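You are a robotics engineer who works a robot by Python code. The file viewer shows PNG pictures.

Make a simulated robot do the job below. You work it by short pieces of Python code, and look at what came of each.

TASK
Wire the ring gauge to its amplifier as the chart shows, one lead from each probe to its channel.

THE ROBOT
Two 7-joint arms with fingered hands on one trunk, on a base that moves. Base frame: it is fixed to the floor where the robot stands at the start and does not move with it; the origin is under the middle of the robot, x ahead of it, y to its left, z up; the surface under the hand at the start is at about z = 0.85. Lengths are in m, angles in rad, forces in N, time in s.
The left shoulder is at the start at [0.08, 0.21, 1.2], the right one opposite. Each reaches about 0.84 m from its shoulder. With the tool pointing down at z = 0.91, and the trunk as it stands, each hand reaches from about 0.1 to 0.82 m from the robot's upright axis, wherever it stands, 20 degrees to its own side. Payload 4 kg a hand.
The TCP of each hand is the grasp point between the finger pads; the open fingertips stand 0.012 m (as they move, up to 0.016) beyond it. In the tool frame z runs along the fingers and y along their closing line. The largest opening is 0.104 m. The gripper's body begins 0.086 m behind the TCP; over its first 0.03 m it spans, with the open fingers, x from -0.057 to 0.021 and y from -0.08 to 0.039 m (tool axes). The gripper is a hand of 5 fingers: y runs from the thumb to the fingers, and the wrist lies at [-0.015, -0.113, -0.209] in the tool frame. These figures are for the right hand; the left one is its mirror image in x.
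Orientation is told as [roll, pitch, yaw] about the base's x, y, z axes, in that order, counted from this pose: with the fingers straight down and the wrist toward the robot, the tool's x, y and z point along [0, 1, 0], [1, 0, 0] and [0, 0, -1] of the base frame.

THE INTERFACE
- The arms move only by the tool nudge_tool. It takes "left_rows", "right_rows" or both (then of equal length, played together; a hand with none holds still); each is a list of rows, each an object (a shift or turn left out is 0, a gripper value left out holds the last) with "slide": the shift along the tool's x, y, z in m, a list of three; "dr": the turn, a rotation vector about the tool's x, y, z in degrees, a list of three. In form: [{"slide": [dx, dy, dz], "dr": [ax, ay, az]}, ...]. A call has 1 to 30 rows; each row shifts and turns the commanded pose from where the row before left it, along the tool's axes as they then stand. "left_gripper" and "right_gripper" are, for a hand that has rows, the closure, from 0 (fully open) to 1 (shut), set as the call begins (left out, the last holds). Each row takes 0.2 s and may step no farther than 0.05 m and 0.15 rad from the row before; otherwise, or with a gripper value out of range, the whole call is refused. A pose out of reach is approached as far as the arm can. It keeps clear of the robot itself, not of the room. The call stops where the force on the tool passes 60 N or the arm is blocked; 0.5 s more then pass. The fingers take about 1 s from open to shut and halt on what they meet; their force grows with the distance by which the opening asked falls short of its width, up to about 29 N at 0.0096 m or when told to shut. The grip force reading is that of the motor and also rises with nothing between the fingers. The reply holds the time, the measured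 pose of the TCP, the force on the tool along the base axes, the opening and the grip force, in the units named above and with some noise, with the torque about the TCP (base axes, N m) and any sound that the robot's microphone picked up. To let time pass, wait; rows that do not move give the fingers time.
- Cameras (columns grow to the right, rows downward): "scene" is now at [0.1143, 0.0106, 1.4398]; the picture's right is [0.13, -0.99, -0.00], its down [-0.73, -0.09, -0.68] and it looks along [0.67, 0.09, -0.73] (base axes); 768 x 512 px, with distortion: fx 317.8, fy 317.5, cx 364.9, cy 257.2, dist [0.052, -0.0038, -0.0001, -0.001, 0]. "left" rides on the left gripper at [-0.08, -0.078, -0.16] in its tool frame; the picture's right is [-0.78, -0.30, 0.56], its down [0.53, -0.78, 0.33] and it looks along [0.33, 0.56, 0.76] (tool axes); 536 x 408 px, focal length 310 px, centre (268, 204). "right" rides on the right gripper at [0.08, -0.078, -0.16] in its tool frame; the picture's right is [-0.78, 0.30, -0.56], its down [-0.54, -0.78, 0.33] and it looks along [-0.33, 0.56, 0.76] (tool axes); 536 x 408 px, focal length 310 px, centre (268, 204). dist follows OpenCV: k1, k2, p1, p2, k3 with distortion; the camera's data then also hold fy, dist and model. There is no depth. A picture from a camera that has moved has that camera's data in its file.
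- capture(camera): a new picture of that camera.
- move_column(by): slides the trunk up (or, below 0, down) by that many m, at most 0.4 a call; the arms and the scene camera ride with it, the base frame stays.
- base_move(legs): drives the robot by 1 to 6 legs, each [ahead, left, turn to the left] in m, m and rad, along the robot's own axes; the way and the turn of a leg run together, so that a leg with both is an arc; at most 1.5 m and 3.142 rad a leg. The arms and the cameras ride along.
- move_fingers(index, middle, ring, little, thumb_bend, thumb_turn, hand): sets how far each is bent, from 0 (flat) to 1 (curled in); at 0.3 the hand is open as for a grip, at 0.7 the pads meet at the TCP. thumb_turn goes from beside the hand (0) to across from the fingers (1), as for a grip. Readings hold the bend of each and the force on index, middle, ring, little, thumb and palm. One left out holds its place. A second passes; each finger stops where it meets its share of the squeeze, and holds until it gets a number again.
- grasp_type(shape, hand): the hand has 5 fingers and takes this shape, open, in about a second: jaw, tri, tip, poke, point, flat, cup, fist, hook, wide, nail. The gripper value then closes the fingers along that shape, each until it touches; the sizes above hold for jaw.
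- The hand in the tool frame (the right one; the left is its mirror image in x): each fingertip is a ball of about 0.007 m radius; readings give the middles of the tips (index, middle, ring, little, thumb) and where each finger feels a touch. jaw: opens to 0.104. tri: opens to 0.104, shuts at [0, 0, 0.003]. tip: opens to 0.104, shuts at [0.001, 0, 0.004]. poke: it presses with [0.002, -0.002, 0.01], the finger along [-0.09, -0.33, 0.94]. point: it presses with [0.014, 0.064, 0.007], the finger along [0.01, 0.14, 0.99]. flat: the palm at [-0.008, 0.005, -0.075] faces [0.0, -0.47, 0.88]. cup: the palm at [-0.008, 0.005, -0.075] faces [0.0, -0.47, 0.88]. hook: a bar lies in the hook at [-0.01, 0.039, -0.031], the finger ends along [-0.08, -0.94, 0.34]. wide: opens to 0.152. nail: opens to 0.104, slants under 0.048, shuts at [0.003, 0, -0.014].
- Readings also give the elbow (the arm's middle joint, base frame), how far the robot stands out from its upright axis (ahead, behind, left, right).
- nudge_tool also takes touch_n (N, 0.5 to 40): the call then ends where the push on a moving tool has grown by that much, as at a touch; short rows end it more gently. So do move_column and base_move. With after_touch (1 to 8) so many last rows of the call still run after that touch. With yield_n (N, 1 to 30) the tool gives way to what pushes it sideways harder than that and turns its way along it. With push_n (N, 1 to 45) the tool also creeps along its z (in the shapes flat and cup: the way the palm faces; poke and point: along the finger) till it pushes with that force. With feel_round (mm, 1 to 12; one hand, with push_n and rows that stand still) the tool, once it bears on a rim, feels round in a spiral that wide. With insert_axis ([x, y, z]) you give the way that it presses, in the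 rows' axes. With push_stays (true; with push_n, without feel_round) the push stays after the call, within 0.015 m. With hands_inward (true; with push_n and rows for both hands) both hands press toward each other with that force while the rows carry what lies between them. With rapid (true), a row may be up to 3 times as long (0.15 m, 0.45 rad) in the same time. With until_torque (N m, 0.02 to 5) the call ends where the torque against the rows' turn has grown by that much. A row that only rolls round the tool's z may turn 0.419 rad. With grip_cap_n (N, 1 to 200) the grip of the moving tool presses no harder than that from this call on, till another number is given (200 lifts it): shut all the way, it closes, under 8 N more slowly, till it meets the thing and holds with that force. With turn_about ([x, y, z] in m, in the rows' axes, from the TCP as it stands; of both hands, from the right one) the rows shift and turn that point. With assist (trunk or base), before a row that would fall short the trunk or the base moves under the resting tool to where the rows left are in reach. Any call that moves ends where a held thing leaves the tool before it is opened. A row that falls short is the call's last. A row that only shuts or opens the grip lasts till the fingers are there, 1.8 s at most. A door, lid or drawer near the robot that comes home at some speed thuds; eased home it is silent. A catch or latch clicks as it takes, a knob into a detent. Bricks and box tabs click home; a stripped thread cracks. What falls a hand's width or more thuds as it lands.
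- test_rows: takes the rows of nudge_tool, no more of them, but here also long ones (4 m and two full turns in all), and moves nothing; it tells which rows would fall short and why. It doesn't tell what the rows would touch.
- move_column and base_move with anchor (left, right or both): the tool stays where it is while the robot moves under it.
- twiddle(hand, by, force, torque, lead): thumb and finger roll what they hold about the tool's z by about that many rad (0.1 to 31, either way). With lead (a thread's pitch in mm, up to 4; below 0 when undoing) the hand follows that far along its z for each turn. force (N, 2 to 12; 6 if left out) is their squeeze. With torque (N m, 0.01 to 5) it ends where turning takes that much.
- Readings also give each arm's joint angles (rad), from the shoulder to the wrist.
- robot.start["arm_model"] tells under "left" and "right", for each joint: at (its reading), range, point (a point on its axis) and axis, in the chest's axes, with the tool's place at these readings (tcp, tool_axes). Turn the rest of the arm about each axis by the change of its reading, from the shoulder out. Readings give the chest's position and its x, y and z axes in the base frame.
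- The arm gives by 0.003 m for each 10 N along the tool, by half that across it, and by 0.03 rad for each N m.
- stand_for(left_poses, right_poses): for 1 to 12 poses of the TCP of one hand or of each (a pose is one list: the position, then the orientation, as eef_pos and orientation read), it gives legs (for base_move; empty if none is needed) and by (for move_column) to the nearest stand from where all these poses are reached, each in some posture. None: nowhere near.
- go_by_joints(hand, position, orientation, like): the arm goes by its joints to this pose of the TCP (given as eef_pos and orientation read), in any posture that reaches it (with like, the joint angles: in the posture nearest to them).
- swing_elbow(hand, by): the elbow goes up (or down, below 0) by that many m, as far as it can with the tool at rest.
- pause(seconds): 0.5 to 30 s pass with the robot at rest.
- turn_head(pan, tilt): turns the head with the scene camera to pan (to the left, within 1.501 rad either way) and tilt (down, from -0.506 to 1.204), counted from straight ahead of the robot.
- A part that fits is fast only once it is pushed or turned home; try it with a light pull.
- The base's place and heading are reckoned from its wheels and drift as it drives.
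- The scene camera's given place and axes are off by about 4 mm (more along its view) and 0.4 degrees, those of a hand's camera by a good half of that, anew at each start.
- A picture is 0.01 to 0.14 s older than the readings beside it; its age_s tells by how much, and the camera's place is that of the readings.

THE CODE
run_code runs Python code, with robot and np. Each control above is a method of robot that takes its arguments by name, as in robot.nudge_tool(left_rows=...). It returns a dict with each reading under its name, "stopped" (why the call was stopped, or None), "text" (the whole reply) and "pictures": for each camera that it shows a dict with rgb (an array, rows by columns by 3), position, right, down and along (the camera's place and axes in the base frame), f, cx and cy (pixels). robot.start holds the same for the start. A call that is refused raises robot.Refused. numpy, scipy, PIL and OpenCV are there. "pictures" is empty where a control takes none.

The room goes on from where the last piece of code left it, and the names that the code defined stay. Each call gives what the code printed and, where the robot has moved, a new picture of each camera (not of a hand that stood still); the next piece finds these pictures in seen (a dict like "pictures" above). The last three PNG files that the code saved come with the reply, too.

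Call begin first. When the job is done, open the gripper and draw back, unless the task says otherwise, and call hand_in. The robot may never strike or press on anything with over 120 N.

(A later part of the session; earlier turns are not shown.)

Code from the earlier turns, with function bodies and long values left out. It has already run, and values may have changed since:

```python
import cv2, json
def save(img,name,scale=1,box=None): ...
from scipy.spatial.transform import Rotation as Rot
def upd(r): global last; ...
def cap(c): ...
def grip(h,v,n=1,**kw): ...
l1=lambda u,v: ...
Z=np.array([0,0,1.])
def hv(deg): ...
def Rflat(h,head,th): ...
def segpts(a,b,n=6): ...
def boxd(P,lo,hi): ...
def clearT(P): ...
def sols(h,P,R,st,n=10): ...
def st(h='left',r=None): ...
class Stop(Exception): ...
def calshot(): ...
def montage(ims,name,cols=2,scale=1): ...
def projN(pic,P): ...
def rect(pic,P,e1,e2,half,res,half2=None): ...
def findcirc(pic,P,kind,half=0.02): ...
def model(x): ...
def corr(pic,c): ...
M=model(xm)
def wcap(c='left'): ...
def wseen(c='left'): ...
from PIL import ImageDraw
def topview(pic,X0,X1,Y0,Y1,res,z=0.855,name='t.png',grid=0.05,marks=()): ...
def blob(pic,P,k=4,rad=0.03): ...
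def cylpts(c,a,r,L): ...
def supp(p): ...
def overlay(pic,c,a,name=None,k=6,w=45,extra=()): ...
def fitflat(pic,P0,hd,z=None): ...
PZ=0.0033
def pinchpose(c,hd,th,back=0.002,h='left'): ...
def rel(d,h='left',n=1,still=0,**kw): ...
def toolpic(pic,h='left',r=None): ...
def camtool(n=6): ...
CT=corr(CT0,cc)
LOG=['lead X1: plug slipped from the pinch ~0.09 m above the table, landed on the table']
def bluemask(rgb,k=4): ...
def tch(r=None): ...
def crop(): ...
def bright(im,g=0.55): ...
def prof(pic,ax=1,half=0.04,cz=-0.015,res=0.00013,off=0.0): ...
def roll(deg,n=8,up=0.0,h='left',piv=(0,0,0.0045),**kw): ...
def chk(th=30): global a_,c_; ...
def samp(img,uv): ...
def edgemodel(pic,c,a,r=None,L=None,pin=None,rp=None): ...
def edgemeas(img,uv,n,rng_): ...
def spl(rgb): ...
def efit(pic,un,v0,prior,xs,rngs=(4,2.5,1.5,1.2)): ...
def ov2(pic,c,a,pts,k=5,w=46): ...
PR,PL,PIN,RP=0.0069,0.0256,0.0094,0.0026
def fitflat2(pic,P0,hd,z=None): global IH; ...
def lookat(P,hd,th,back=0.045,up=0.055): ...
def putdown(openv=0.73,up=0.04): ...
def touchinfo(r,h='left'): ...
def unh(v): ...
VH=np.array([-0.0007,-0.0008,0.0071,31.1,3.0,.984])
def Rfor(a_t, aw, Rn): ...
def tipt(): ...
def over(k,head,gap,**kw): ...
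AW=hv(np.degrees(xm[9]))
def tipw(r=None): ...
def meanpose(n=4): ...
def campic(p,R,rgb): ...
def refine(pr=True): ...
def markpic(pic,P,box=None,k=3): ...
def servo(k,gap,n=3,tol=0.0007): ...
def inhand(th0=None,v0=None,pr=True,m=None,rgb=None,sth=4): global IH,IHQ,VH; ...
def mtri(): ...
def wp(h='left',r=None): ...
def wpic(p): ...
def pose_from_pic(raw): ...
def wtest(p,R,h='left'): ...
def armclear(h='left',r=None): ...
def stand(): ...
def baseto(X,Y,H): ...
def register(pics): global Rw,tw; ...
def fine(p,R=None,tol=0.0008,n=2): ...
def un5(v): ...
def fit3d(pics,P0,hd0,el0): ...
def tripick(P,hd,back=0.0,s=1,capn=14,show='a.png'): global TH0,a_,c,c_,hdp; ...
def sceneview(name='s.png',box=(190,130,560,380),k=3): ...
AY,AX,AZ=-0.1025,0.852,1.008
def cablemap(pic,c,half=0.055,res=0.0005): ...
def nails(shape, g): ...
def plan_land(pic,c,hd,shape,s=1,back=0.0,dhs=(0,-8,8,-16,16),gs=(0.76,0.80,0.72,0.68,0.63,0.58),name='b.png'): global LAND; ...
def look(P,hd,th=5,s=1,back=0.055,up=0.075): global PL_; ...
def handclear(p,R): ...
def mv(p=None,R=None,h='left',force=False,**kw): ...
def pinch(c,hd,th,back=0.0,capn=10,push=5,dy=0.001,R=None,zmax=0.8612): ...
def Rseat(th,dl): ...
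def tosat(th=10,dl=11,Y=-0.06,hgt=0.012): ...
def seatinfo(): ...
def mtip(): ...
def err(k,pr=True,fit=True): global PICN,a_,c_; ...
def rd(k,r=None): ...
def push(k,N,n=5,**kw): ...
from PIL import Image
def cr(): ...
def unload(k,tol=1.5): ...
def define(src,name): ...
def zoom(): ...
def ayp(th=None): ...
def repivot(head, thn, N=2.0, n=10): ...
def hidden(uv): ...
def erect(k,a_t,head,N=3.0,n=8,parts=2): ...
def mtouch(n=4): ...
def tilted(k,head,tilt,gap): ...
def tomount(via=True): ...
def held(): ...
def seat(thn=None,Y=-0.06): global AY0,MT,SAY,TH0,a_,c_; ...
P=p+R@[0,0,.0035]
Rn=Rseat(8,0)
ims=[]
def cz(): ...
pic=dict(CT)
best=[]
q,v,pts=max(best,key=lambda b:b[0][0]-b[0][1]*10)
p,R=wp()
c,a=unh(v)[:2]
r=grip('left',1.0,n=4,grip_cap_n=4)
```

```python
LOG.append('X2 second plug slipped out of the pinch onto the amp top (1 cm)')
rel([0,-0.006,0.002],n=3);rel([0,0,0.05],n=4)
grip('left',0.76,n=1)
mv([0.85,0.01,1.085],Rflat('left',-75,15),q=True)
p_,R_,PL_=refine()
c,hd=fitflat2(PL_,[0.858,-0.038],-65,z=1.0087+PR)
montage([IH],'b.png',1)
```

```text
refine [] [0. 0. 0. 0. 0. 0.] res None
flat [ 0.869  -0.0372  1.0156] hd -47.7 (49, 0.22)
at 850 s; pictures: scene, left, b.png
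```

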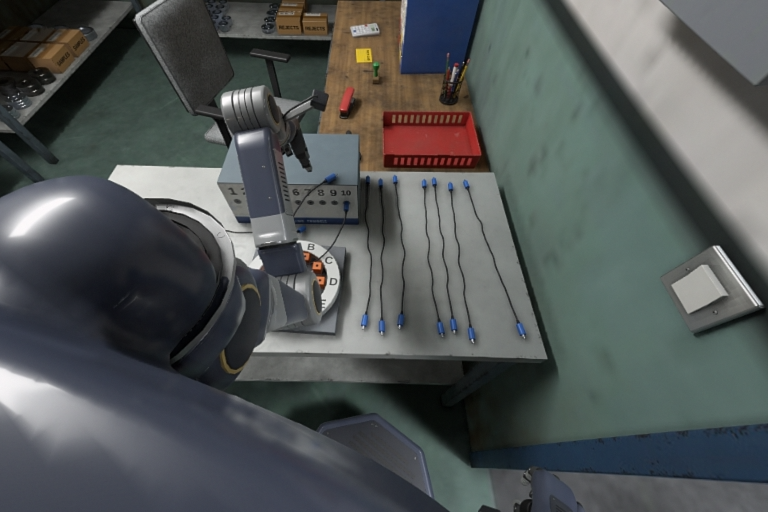

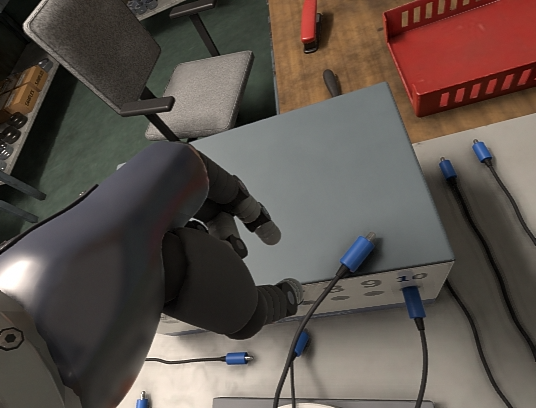

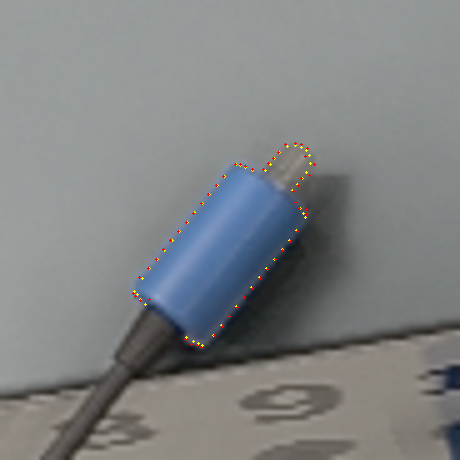

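```python
R=Rflat('left',hd,40);cc_=np.array([c[0],c[1],1.0156])
p=cc_-hv(hd)*0.002-R[:,2]*PZ+R[:,1]*0.0015
print(handclear(p,R)[:2])
grip('left',0.79,n=1)
mv(p+[0,0,.03],R,q=True);mv(p+[0,0,.012],R,q=True);fine(p+[0,0,.012],R)
pic=wcap();c2,hd2=fitflat2(pic,c,hd,z=1.0156);i0=IH
p=np.r_[c2[:2],1.0156]-hv(hd2)*0.002-R[:,2]*PZ+R[:,1]*0.0015
fine(p+[0,0,.012],R)
r=rel([0,0,-.016],n=8,touch_n=1.5);touchinfo(r)
ax=(R.T@-Z).tolist()
r=upd(robot.nudge_tool(left_rows=[{}]*3,push_n=4,insert_axis=ax));touchinfo(r)
montage([i0,cv2.resize(cz(),(460,460))],'b.png',2)
```

```text
[(0.0106, 'amp', 'rPIP'), (0.074, 'plug10', 'tIP')]
flat [ 0.87   -0.0357  1.0156] hd -48.0 (38, 0.31)
  pp [ 0.8705 -0.0318  1.0204] F [-0.9 -0.1  0.7] ff [0.0, 0.1, 0.0, 0.0, 0.1, 0.1] touch [] stopped in row 6 (left hand): the force on the tool changed by as much as was asked; the c
  pp [ 0.8694 -0.0318  1.0198] F [0.  0.1 2.5] ff [1.2, 0.0, 0.1, 0.0, 1.8, 0.0] touch [(0, [0.0046, 0.0188, 0.0111]), (4, [0.005, -0.0207, 0.0108])]
at 859 s; pictures: scene, left, b.png
```

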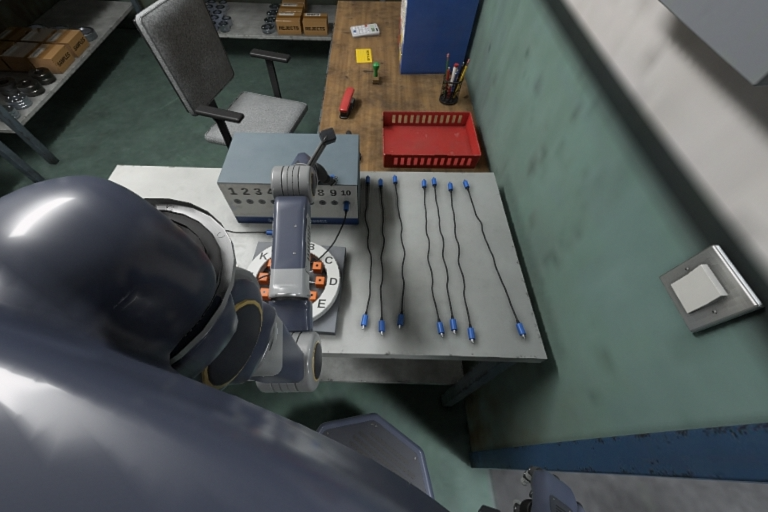

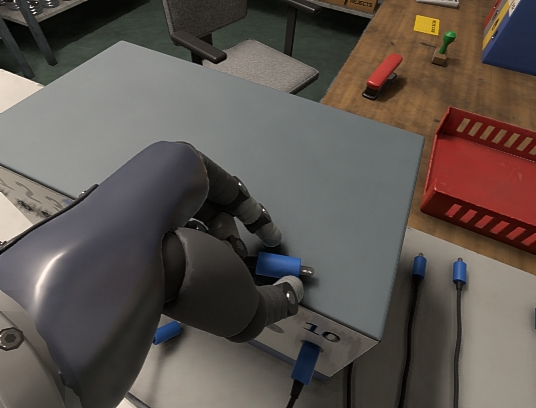

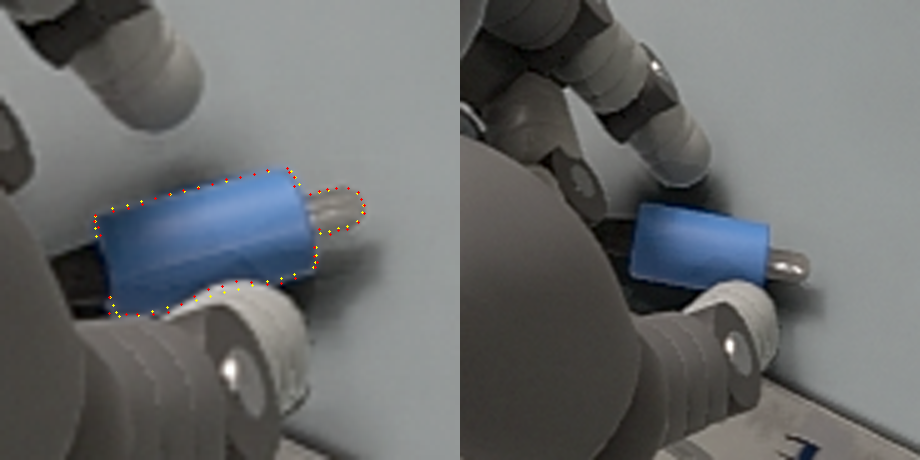

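```python
c2,hd2=fitflat2(wcap(),c2,-68,z=1.0156)
ax=(wp()[1].T@-Z).tolist()
r=grip('left',1.0,n=3,grip_cap_n=4,push_n=5,insert_axis=ax);touchinfo(r);tch()
TH0=40;AY0=-0.8;SAY=2
c_,a_=inhand(40,np.r_[mtip()+[0,0,0.002],40,0,1],m=mtip()+[0.001,0,0.0015],sth=1.5);save(IH,'b.png')
```

```text
flat [ 0.867  -0.0323  1.0156] hd -74.4 (28, 0.28)
  pp [ 0.869  -0.0327  1.0186] F [-1.5 -0.8  4.2] ff [5.0, 0.0, 0.0, 0.1, 3.8, 0.1] touch [(0, [0.0037, 0.008, 0.007]), (4, [-0.0008, -0.0118, 0.0073])] 
  t 860.3 gap 0.0139 ff [5.0, 0.0, 0.0, 0.1, 3.8, 0.1] touch [(0, [0.0037, 0.008, 0.007]), (4, [-0.0008, -0.0118, 0.0073])] tips [-0.0011, 0.0109, 0.0033] [-0.0032, -0.0145, 0.003] F [-1.5 -0.8  4.2]
inhand c [ 0.0018 -0.0018  0.0051] th 41.1 ay -6.4 k 0.998 ahead -0.0022 lat [ 0.0014 -0.0005  0.0015] (18, 0.45) tip [-0.0148 -0.0043  0.0196]
at 860 s; pictures: scene, left, b.png
```

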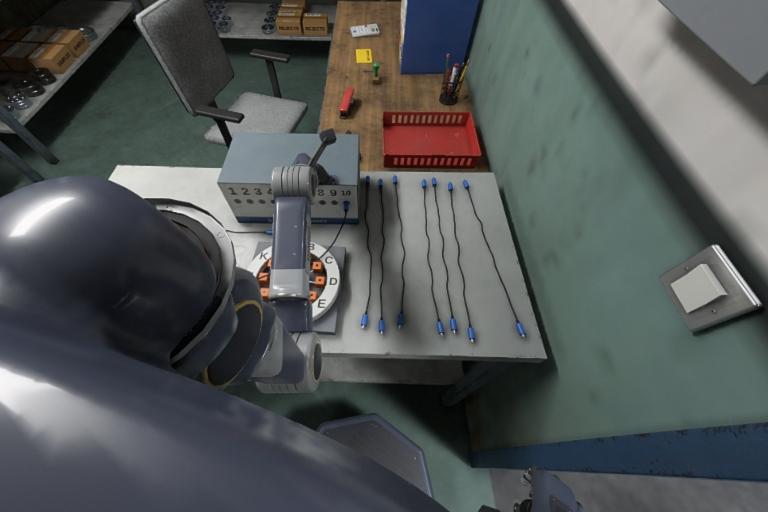

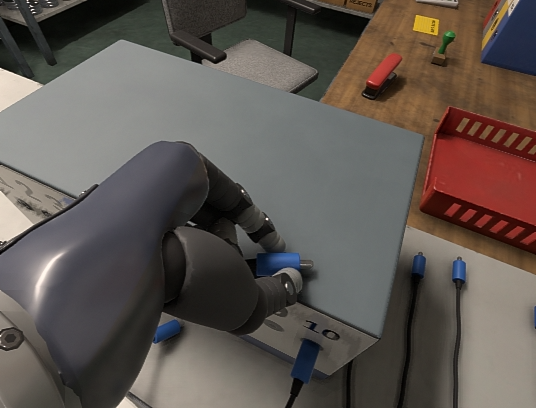

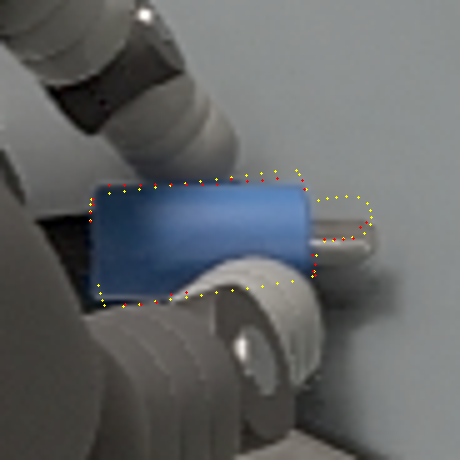

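```python
r=rel([0,0,.0035],n=2,still=2);tch();held()
c_,a_=inhand(40,VH,m=mtip()+[0.001,0,0.002],sth=3);i0=IH
p,R=wp();P=p+R@c_
Rn=Rseat(40,9);Pn=np.array([AX+0.005,-0.045,P[2]+0.002])
rv=Rot.from_matrix(R.T@Rn).as_rotvec()
for t in (0.5,1):
    Rt=R@Rot.from_rotvec(rv*t).as_matrix();mv(P+(Pn-P)*t-Rt@c_,Rt,astep=0.06,q=True,force=True)
fine(Pn-Rn@c_,Rn);tch();held()
c_,a_=inhand(40,VH,m=mtip()+[0.001,0,0.002],sth=3)
print(wp()[0]+wp()[1]@c_,wp()[1]@a_)
montage([i0,IH],'b.png',2)
```

```text
t 861.4 gap 0.0099 ff [2.8, 0.0, 0.1, 0.1, 3.6, 0.0] touch [(0, [0.0008, 0.0061, 0.0041]), (4, [-0.0009, -0.009, 0.0055])] tips [-0.0005, 0.0107, 0.0042] [-0.002, -0.0133, 0.0025] F [-0.5 -0.4  2.2]
inhand c [ 0.0025 -0.0018  0.0054] th 47.8 ay -9.6 k 0.999 ahead -0.0019 lat [ 0.0014 -0.0011  0.0011] (30, 0.29) tip [-0.0122 -0.0055  0.0216]
  t 867.4 gap 0.0106 ff [2.2, 0.0, 0.1, 0.0, 2.1, 0.0] touch [(0, [0.0006, 0.0062, 0.0034]), (4, [-0.0006, -0.0078, 0.0051])] tips [-0.0005, 0.0107, 0.0042] [-0.0024, -0.0139, 0.0024] F [-0.5 -0.2  1.1]
inhand c [ 0.0021 -0.0032  0.0038] th 40.6 ay -5.7 k 1.001 ahead -0.0029 lat [ 0.0003 -0.0022  0.    ] (33, 0.19) tip [-0.0147 -0.0054  0.0182]
[ 0.8551 -0.045   1.0196] [-0.0908 -0.9956 -0.0249]
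at 867 s; pictures: scene, left, b.png
```

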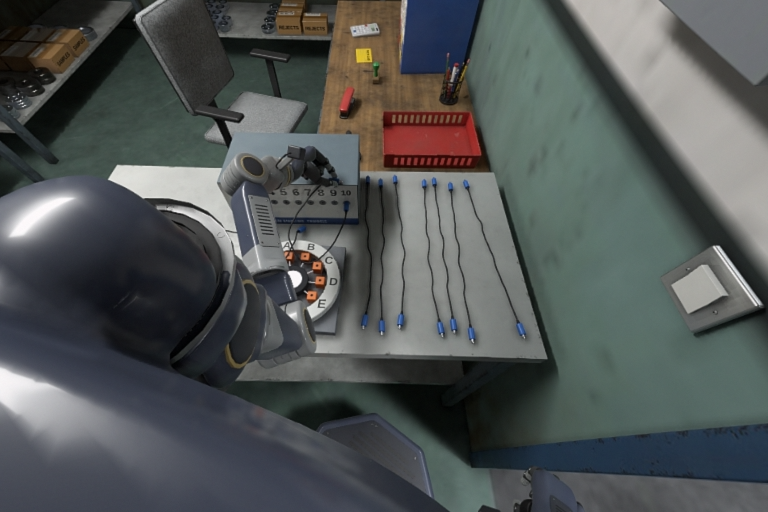

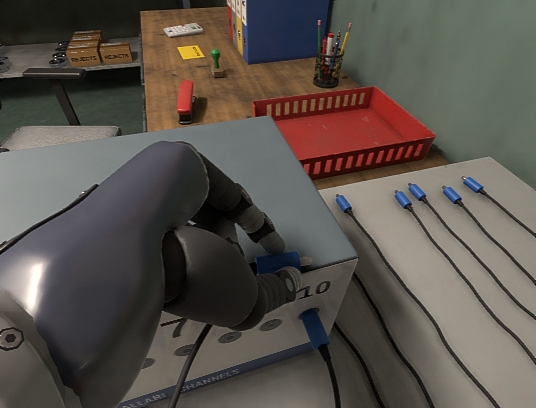

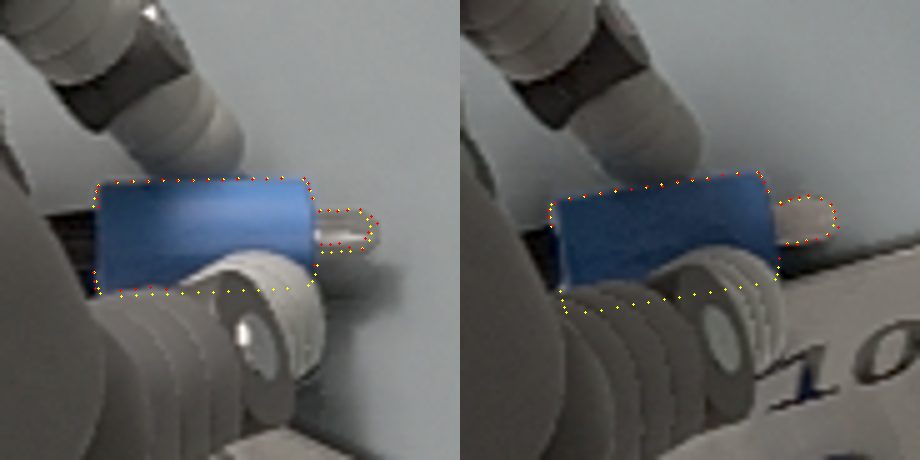

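```python
rel([0.002,0,0],n=1,still=1)
r=rel([0,0,-.008],n=8,touch_n=1.5);touchinfo(r)
ax=(wp()[1].T@-Z).tolist()
r=upd(robot.nudge_tool(left_rows=[{}]*10,push_n=5,insert_axis=ax));touchinfo(r);tch();held()
c_,a_=inhand(40,VH,m=mtip(),sth=1.5);i0=IH
print(wp()[0]+wp()[1]@c_,wp()[1]@a_)
r=rel([0,0,.022],n=8,still=1,grip_cap_n=7);tch();held()
MT=mtouch(5).mean(0);print('MT',MT,mtip())
c_,a_=inhand(40,VH,m=MT,sth=5)
montage([i0,IH],'b.png',2)
```

```text
pp [ 0.8592 -0.0449  1.0204] F [0.1 0.3 0.6] ff [2.4, 0.0, 0.1, 0.0, 2.4, 0.1] touch [(0, [0.0, 0.0058, 0.0045]), (4, [-0.0014, -0.0076, 0.0043])] stopped in row 5 (left hand): the force on the tool changed by as much as was asked; the c
  pp [ 0.8593 -0.045   1.0194] F [0.2 0.8 4.1] ff [4.8, 0.0, 0.0, 0.0, 4.3, 0.1] touch [(0, [-0.0002, 0.006, 0.005]), (4, [-0.0017, -0.0075, 0.0049])] 
  t 871.8 gap 0.0077 ff [4.8, 0.0, 0.0, 0.0, 4.3, 0.1] touch [(0, [-0.0002, 0.006, 0.005]), (4, [-0.0017, -0.0075, 0.0049])] tips [-0.0005, 0.0107, 0.0042] [-0.0032, -0.0126, 0.0029] F [0.2 0.8 4.1]
inhand c [ 0.0008 -0.0032  0.0023] th 41.0 ay -3.9 k 1.001 ahead -0.0029 lat [ 0.0005 -0.0028  0.0002] (34, 0.18) tip [-0.0159 -0.0047  0.0169]
[ 0.856  -0.0439  1.0191] [-0.0554 -0.9981 -0.0259]
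  t 873.6 gap 0.0083 ff [2.6, 0.1, 0.1, 0.0, 2.6, 0.0] touch [(0, [0.0003, 0.0049, 0.0058]), (4, [-0.0016, -0.0082, 0.0052])] tips [-0.0013, 0.0105, 0.0042] [-0.0021, -0.0138, 0.0025] F [ 0.6  1.1 -0.1]
MT [-0.0005 -0.0014  0.005 ] [-0.0017 -0.0013  0.0037]
inhand c [ 0.0025 -0.0028  0.0051] th 40.8 ay -7.2 k 0.999 ahead -0.0020 lat [ 0.0014 -0.0017  0.0013] (35, 0.17) tip [-0.0142 -0.0056  0.0195]
at 875 s; pictures: scene, left, b.png
```

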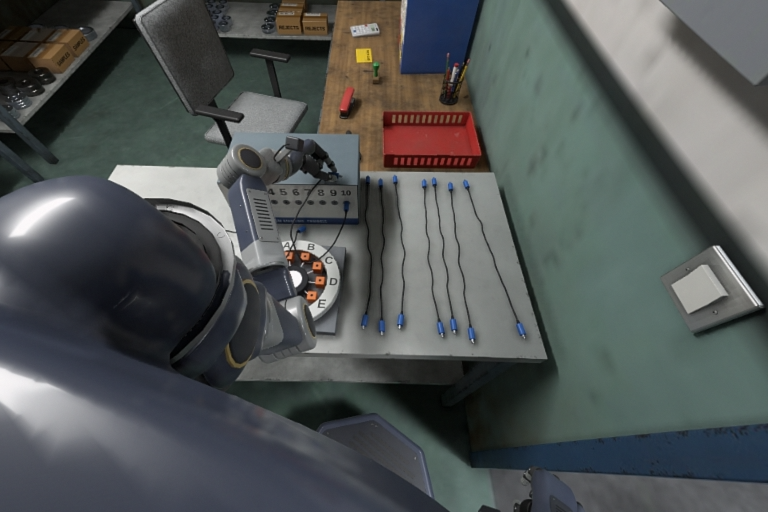

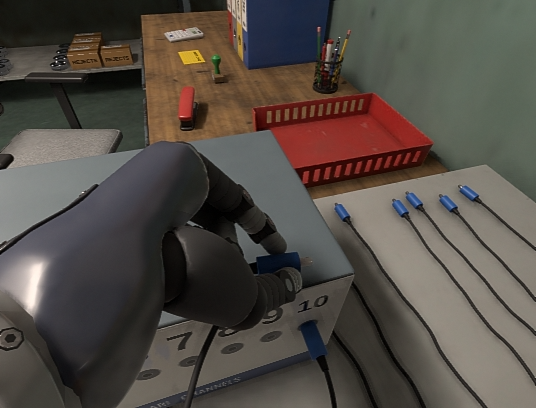

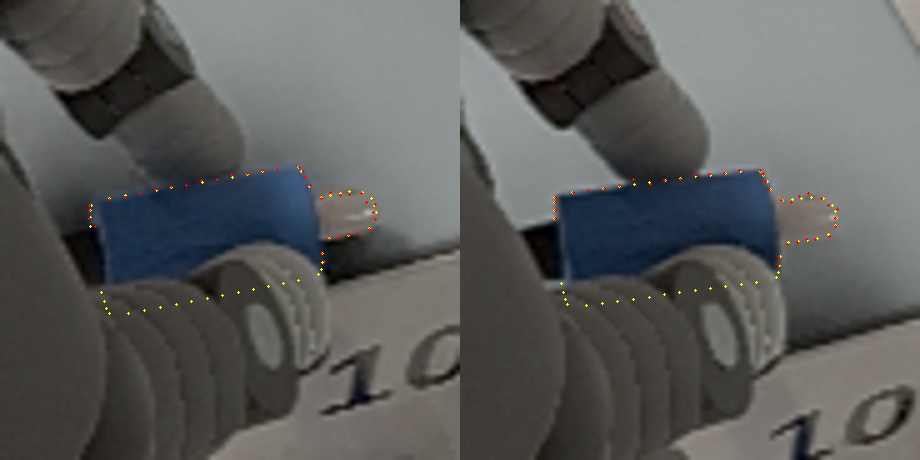

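```python
def pp(): p,R=wp();return p+R[:,2]*PZ
rel([0,0,-.016],n=4,grip_cap_n=4)
r=rel([0,0,-.010],n=8,touch_n=1.5);touchinfo(r)
ax=(wp()[1].T@-Z).tolist()
for N in (7,8,8,9):
    r=upd(robot.nudge_tool(left_rows=[{}]*4,push_n=N,insert_axis=ax));touchinfo(r);held()
    if pp()[2]<1.0168: break
tch()
c_,a_=inhand(40,VH,m=mtip(),sth=1.5);i0=IH
print(wp()[0]+wp()[1]@c_,wp()[1]@a_)
montage([i0],'b.png',1)
```

```text
pp [ 0.8589 -0.0469  1.0199] F [-0.2 -0.5  0.3] ff [2.8, 0.1, 0.1, 0.0, 2.7, 0.0] touch [(0, [0.0003, 0.0057, 0.0048]), (4, [-0.0015, -0.008, 0.0052])] stopped in row 4 (left hand): the force on the tool changed by as much as was asked; the c
  pp [ 0.8593 -0.0448  1.0184] F [-0.   0.2  4.2] ff [5.1, 0.0, 0.1, 0.0, 4.9, 0.0] touch [(0, [-0.0006, 0.0064, 0.0045]), (4, [-0.0017, -0.0083, 0.0053])] 
  pp [ 0.8586 -0.0452  1.0175] F [0.4 0.2 6.4] ff [6.2, 0.0, 0.0, 0.0, 4.4, 0.1] touch [(0, [0.0001, 0.0063, 0.004]), (4, [-0.0015, -0.0071, 0.0046])] 
  pp [ 0.8596 -0.0455  1.017 ] F [ 0.5 -0.7  6.9] ff [7.6, 0.0, 0.0, 0.0, 4.3, 0.0] touch [(0, [0.0011, 0.0083, 0.0062]), (4, [-0.0019, -0.0073, 0.0038])] 
  pp [ 0.8597 -0.0454  1.0168] F [ 0.5 -0.6  7.9] ff [8.9, 0.1, 0.0, 0.1, 4.5, 0.0] touch [(0, [0.001, 0.0095, 0.0069]), (4, [-0.0025, -0.0085, 0.0038])] 
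  t 881.9 gap 0.0083 ff [8.9, 0.1, 0.0, 0.1, 4.5, 0.0] touch [(0, [0.001, 0.0095, 0.0069]), (4, [-0.0025, -0.0085, 0.0038])] tips [-0.0009, 0.0105, 0.004] [-0.0017, -0.0132, 0.0031] F [ 0.5 -0.6  7.9]
inhand c [-0.0003 -0.002   0.0024] th 40.5 ay -3.8 k 1.001 ahead -0.0017 lat [-0.0003 -0.0011 -0.0005] (32, 0.27) tip [-0.0171 -0.0035  0.0168]
[ 0.8576 -0.045   1.0174] [-0.056  -0.9983 -0.0151]
at 882 s; pictures: scene, left, b.png
```

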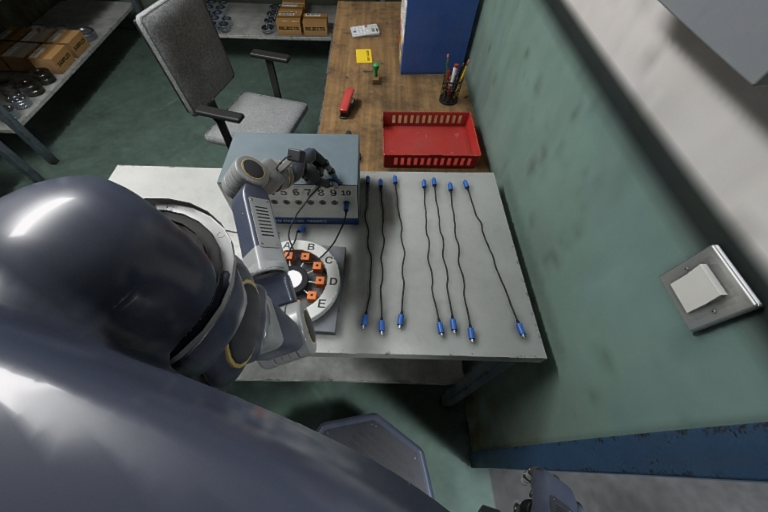

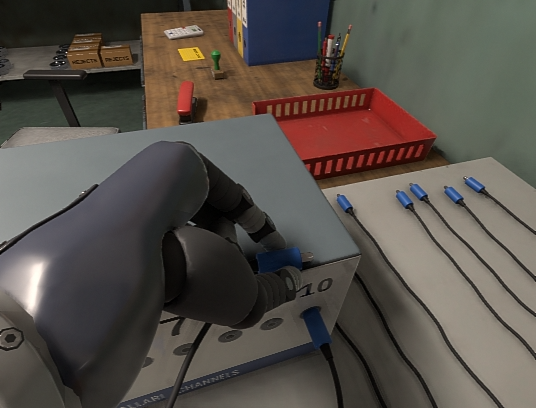

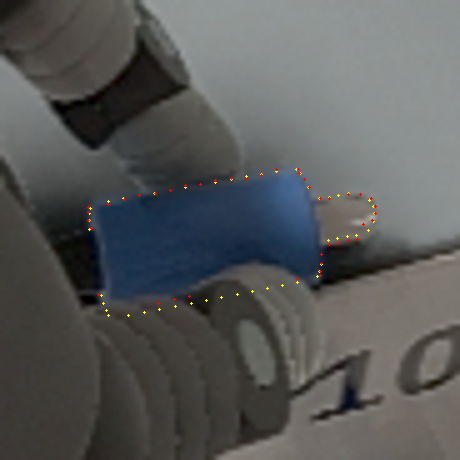

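```python
r=rel([0,0,.022],n=8,still=1,grip_cap_n=7);tch();held()
MT=mtouch(6).mean(0);print('MT',MT,mtip())
c_,a_=inhand(40,VH,m=MT,sth=4);save(IH,'b.png')
```

```text
t 883.9 gap 0.0078 ff [3.1, 0.0, 0.1, 0.1, 3.0, 0.0] touch [(0, [0.0006, 0.0062, 0.0041]), (4, [-0.0013, -0.0084, 0.0042])] tips [-0.0009, 0.0105, 0.004] [-0.0006, -0.0132, 0.0041] F [0.2 0.4 0. ]
MT [-0.0006 -0.0008  0.0038] [-0.0014 -0.0012  0.004 ]
inhand c [ 0.0014 -0.0014  0.0038] th 41.9 ay -2.7 k 0.999 ahead -0.0014 lat [ 0.0009 -0.0007  0.001 ] (35, 0.24) tip [-0.0152 -0.0025  0.0186]
at 886 s; pictures: scene, left, b.png
```

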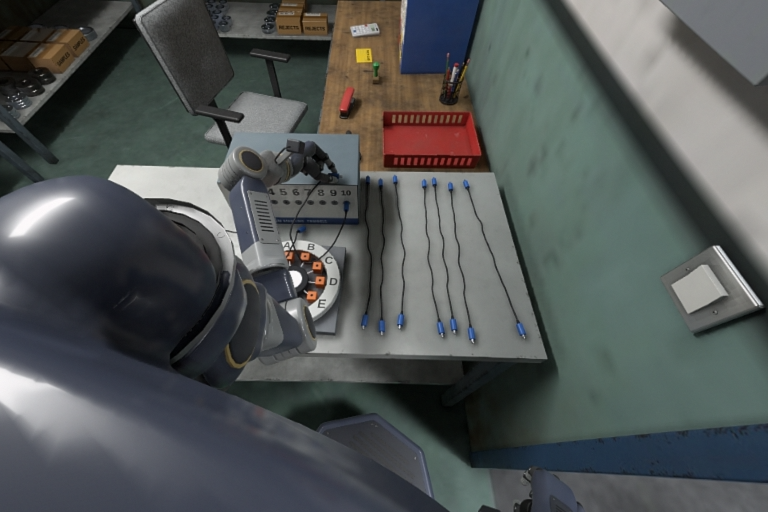

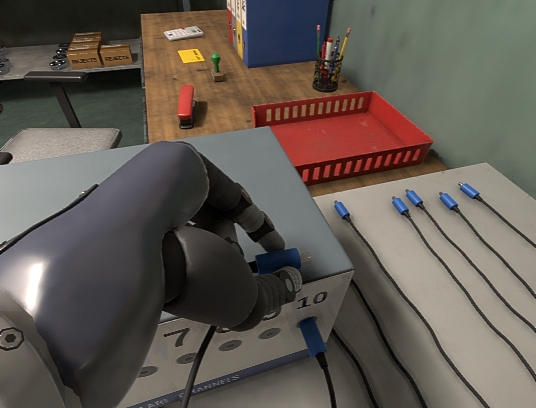

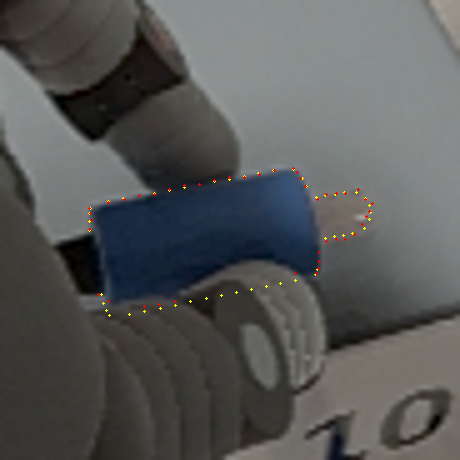

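```python
TH0=41;AY0=-2.5;SAY=1.5
mv([0.76,-0.12,1.045],step=0.025,q=True)
mv([0.64,-0.22,1.0],Rflat('left',-90,10),step=0.025,q=True);held()
p,R=over('F',70,0.05)
mv([0.56,-0.10,0.99],Rflat('left',-100,-30),step=0.025,q=True);held()
mv(p,R,step=0.025);tch();held()
MT=mtouch(3).mean(0)
e=err('F')
Image.fromarray(markpic(PICN,[M[k] for k in 'ABCDEFGHJK'],box=(180,130,500,400))).save('b.png')
```

```text
l t 896.1 stop None p [0.5801 0.0325 0.9698] z [ 0.28  0.69 -0.67] F [-1.   0.3 -0.8] gap 0.0104 gf 3.4 clr (0.271, 'table') el [0.22 0.17 1.13] q [-0.25 -0.68 -0.03  2.14 -1.07 -1.27  0.49]
  t 896.1 gap 0.0104 ff [3.4, 0.0, 0.0, 0.0, 3.7, 0.0] touch [(0, [-0.0001, 0.0064, 0.004]), (4, [-0.0008, -0.0077, 0.0041])] tips [-0.0009, 0.0105, 0.004] [-0.0007, -0.0141, 0.0036] F [-1.   0.3 -0.8]
  tip-hole mm [-1.4 -2.8 51.6] axis [-0.044 -0.075 -0.996] th 36.9 ay -3.5 (36, 0.13) by readings [-2.6 -1.6 51.2]
at 897 s; pictures: scene, left, b.png
```

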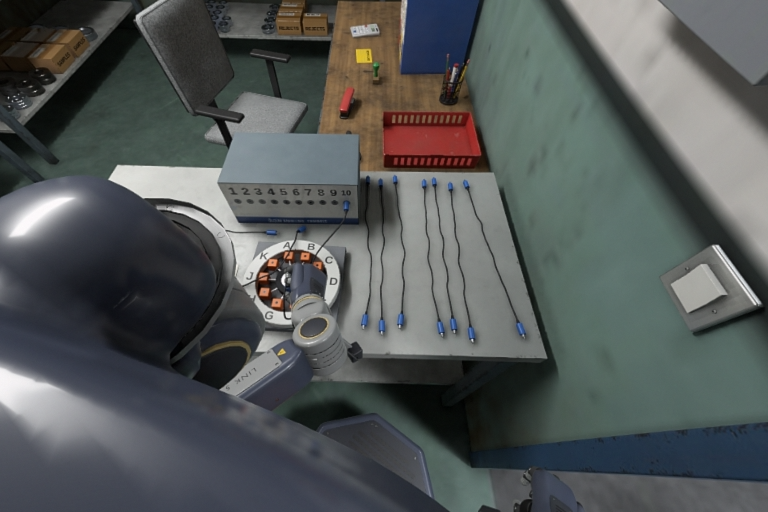

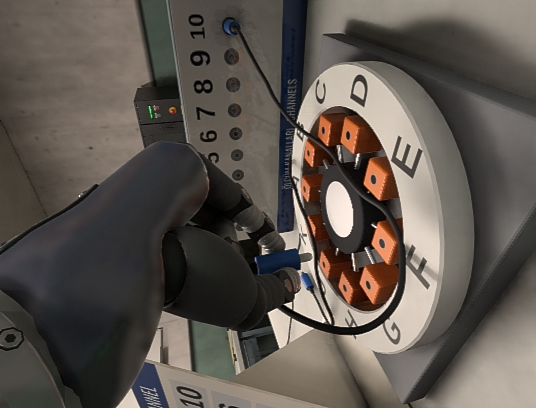

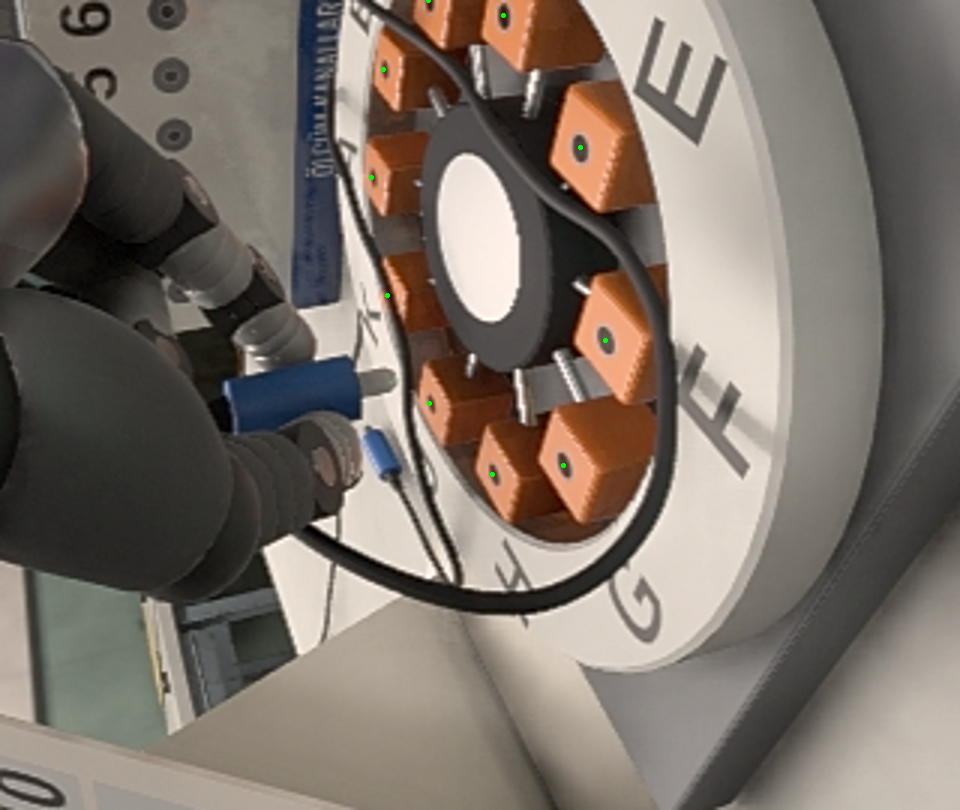

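```python
TH0=38
p,R=over('F',70,0.012);mv(p,R,step=0.01,q=True);held()
MT=mtouch(3).mean(0);e=err('F');ims=[zoom()]
p,R=over('F',70,0.006);mv(p,R,step=0.01,q=True)
e=servo('F',0.004,n=2);ims.append(zoom())
r=rel([0,0,-.009],n=9,touch_n=1.2);rd('F')
e=err('F');ims.append(zoom())
Image.fromarray(np.hstack(ims)).save('b.png')
```

```text
tip-hole mm [-0.1  0.3 12.5] axis [ 0.     0.021 -1.   ] th 38.4 ay -4.0 (35, 0.16) by readings [-1.9  0.9 11.6]
  tip-hole mm [3.  0.3 6.5] axis [-0.024 -0.018 -1.   ] th 36.7 ay -4.8 (34, 0.24) by readings [2.  1.  5.7]
  tip-hole mm [1.3 1.7 3. ] axis [-0.008 -0.004 -1.   ] th 37.8 ay -4.3 (31, 0.23) by readings [-0.4  2.7  3.6]
  tip-hole mm [-0.9 -1.1  4.3] axis [-0.003 -0.    -1.   ] th 38.1 ay -4.1 (31, 0.25) by readings [-1.8 -0.3  2.9]
  rd [-0.8 -0.4  0.2] F [ 0.3  0.1 -0.9] ff 3.4 3.6 tips [-0.0009, 0.0105, 0.004] [-0.001, -0.0126, 0.0027] stopped in row 7 (left hand): the force on the tool changed  []
  tip-hole mm [ 3.3  3.6 -0.4] axis [ 0.081  0.109 -0.991] th 45.7 ay -1.7 (29, 0.31) by readings [ 2.3  3.1 -0.1]
at 903 s; pictures: scene, left, b.png
```

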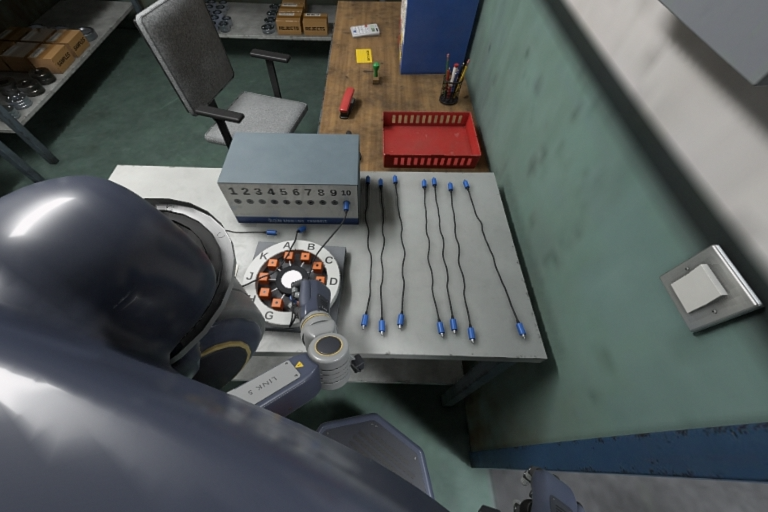

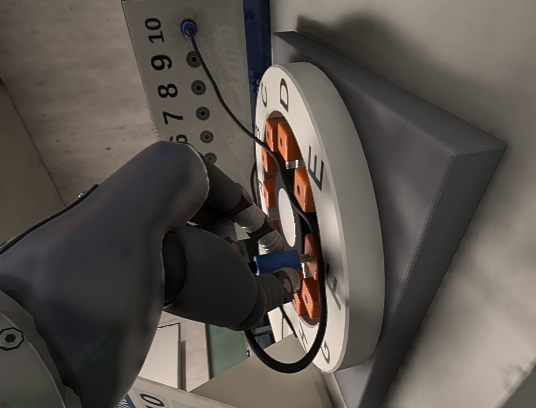

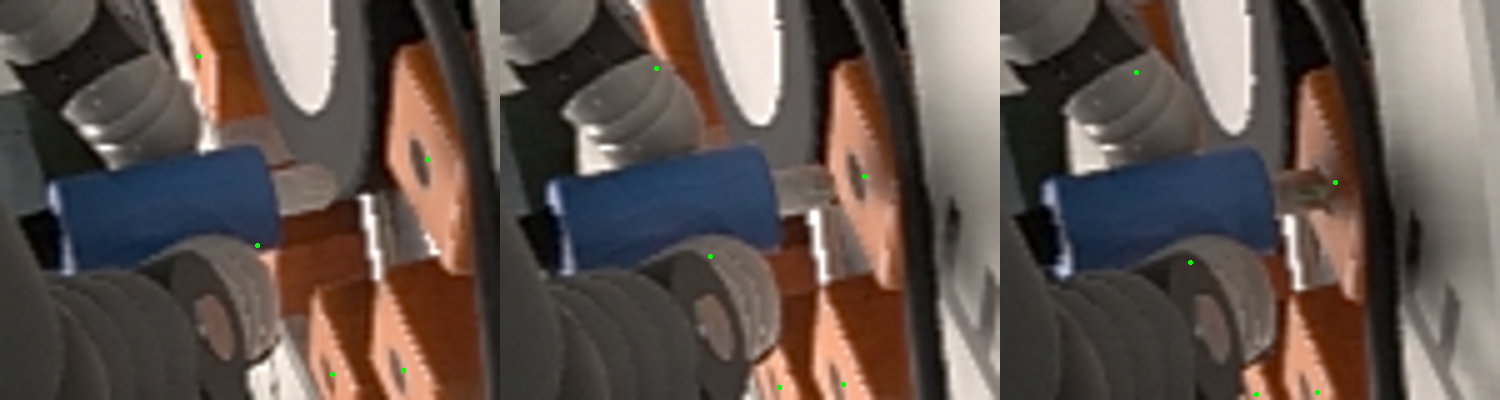

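```python
c_,a_=unh(np.r_[VH[:3],38,-4.1])[:2]
def zoom2(): return cv2.resize(bright(cap('left')['rgb'][220:300,245:345],0.75),(500,400),interpolation=cv2.INTER_CUBIC)
ims=[]
r=push('F',2,n=4);ims.append(zoom2())
r=push('F',3,n=4);ims.append(zoom2())
Image.fromarray(np.hstack(ims)).save('b.png')
```

```text
rd [ 0.6  1.1 -2.1] F [ 0.1 -0.1  0.9] ff 3.7 3.8 tips [-0.0009, 0.0105, 0.004] [0.0002, -0.0134, 0.0031]  []
  rd [-0.5  1.  -2. ] F [-0.  -0.5  2.4] ff 5.9 5.9 tips [-0.0009, 0.0105, 0.004] [-0.0008, -0.0133, 0.0033]  []
at 906 s; pictures: scene, b.png
```

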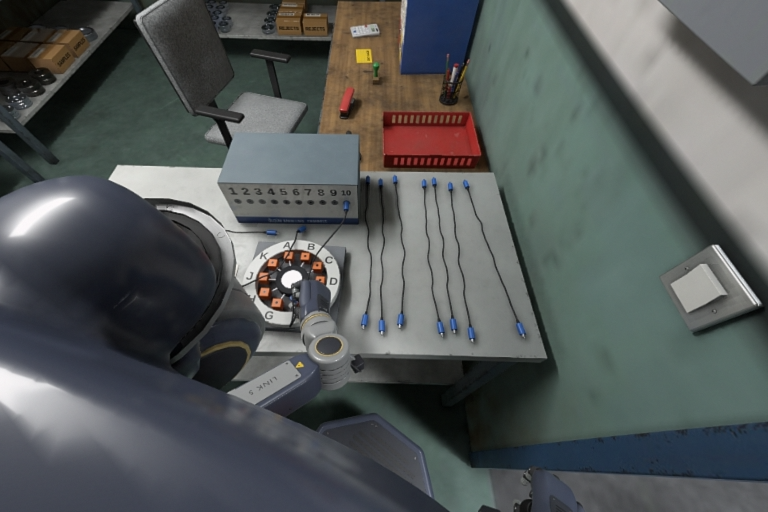

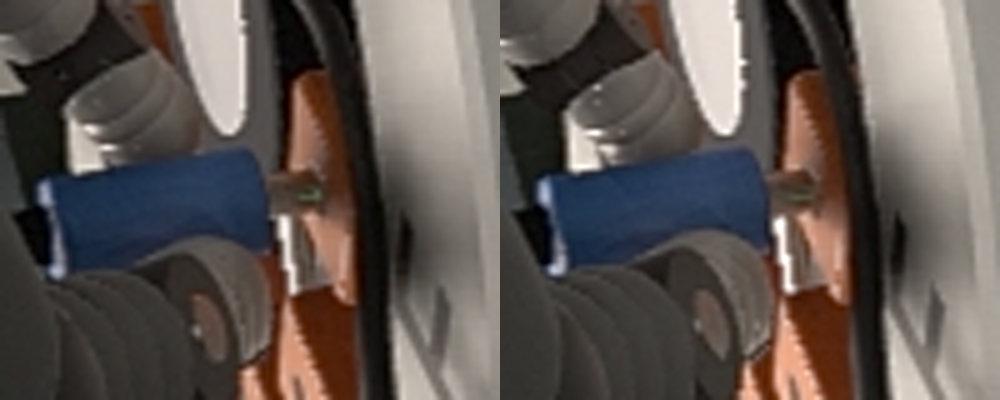

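```python
def camdirs(k):
    aw=-Z if isinstance(k,str) else AW
    p,R=wp();v=R@(tipt()-CT['position']);v-=aw*(v@aw);v/=np.linalg.norm(v)
    u=np.cross(aw,v)
    if u@(R@CT['down'])>0: u=-u
    return v,u   # away from the camera, up in the picture
def slide(k,d,N=3,n=2,still=2):
    aw=-Z if isinstance(k,str) else AW;R=wp()[1]
    r=upd(robot.nudge_tool(left_rows=[{'slide':(R.T@np.array(d)/n).tolist()}]*n+[{}]*still,push_n=N,insert_axis=(R.T@aw).tolist()));rd(k);return r
v,u=camdirs('F');print(v,u)
ims=[]
slide('F',u*0.0015);ims.append(zoom2())
r=push('F',4,n=4);ims.append(zoom2())
Image.fromarray(np.hstack(ims)).save('b.png')
```

```text
[0.6947 0.7193 0.    ] [ 0.7193 -0.6947  0.    ]
  rd [ 0.8 -0.6 -3. ] F [-0.4  0.4  2.5] ff 6.4 7.2 tips [-0.0009, 0.0105, 0.004] [-0.0008, -0.0133, 0.0033]  []
  rd [ 0.9 -0.9 -3.3] F [-1.   0.3  2.9] ff 6.4 7.5 tips [-0.0009, 0.0105, 0.004] [-0.0008, -0.0133, 0.0033]  []
at 908 s; pictures: scene, b.png
```

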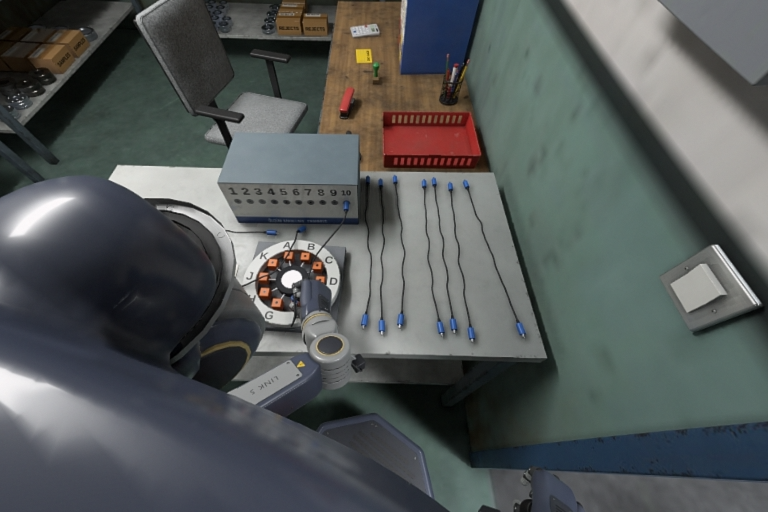

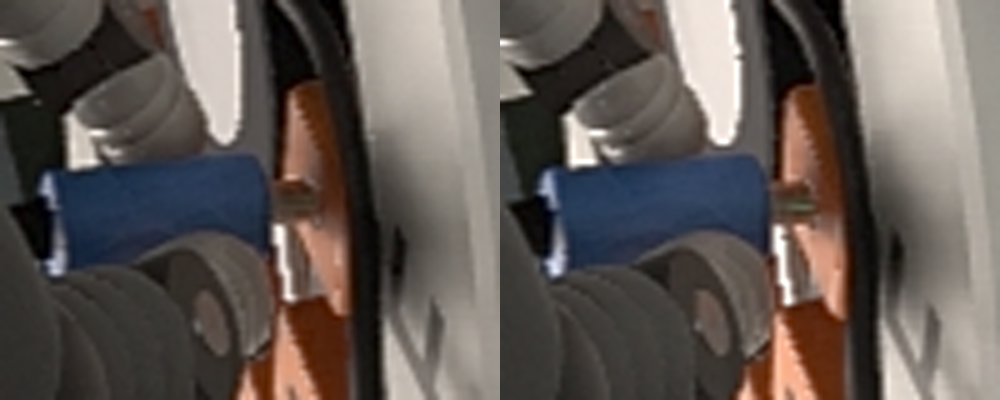

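```python
ims=[]
slide('F',-u*0.0015+v*0.0015,N=4,n=3);ims.append(zoom2())
r=push('F',5,n=5);ims.append(zoom2())
im=Image.fromarray(np.hstack(ims));d=ImageDraw.Draw(im)
p_,R_,pic=refine()
q=(projN(pic,np.array([M['F'],M['F']+Z*0.035]))-[245,220]+.5)*5+[500,0];d.line([tuple(q[0]),tuple(q[1])],fill=(0,255,0));im.save('b.png')
```

```text
rd [ 0.3  0.7 -3. ] F [-0.3 -0.5  3.8] ff 6.8 7.4 tips [-0.0009, 0.0105, 0.004] [-0.0008, -0.0133, 0.0033]  []
  rd [ 0.   1.1 -5.3] F [-0.6 -0.4  4. ] ff 6.8 7.3 tips [-0.0009, 0.0105, 0.004] [-0.0008, -0.0133, 0.0033]  []
refine ['E', 6, 7, 8] [-0.0002  0.0001 -0.0012 -0.     -0.0007  0.0016] res 0.11
at 910 s; pictures: scene, b.png
```

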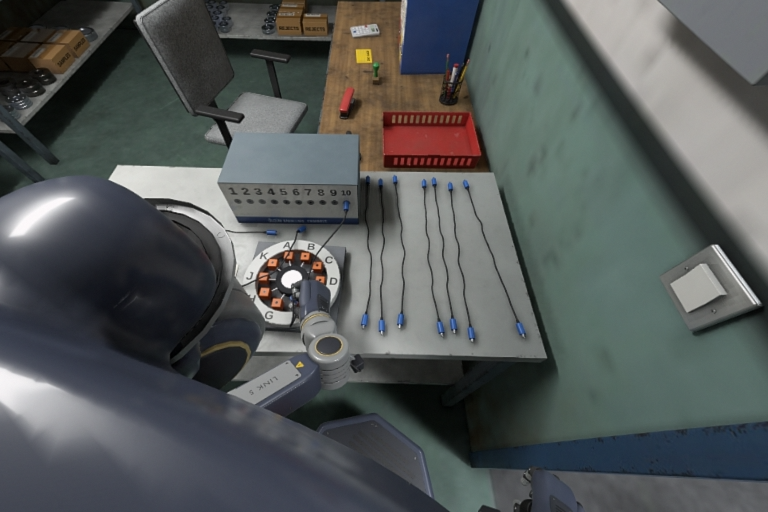

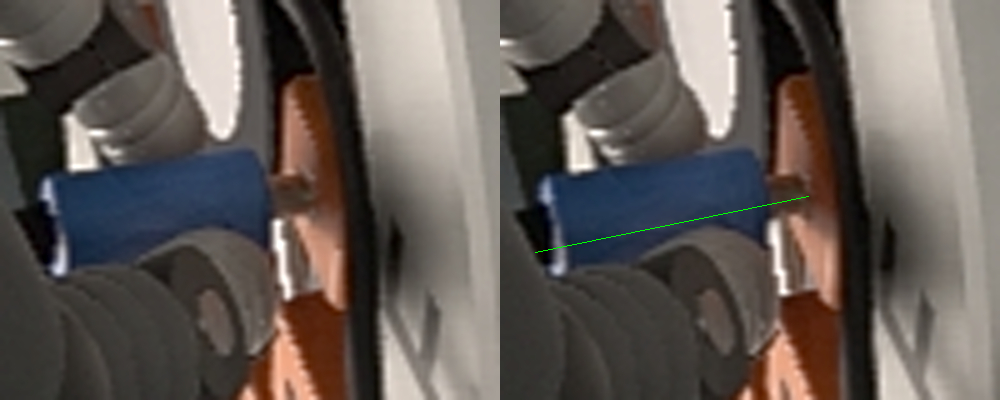

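```python
ims=[]
slide('F',-u*0.0015+v*0.0005,N=5,n=3);ims.append(zoom2())
r=push('F',8,n=6,grip_cap_n=12);ims.append(zoom2())
Image.fromarray(np.hstack(ims)).save('b.png')
```

```text
rd [-0.   2.6 -4.1] F [-0.3 -0.4  4.1] ff 7.1 6.9 tips [-0.0009, 0.0105, 0.004] [-0.002, -0.0126, 0.003]  []
  rd [-0.5  3.2 -6.4] F [-0.9 -0.7  6.4] ff 11.9 12.1 tips [-0.0005, 0.0099, 0.0041] [-0.0006, -0.012, 0.0026]  []
at 913 s; pictures: scene, b.png
```

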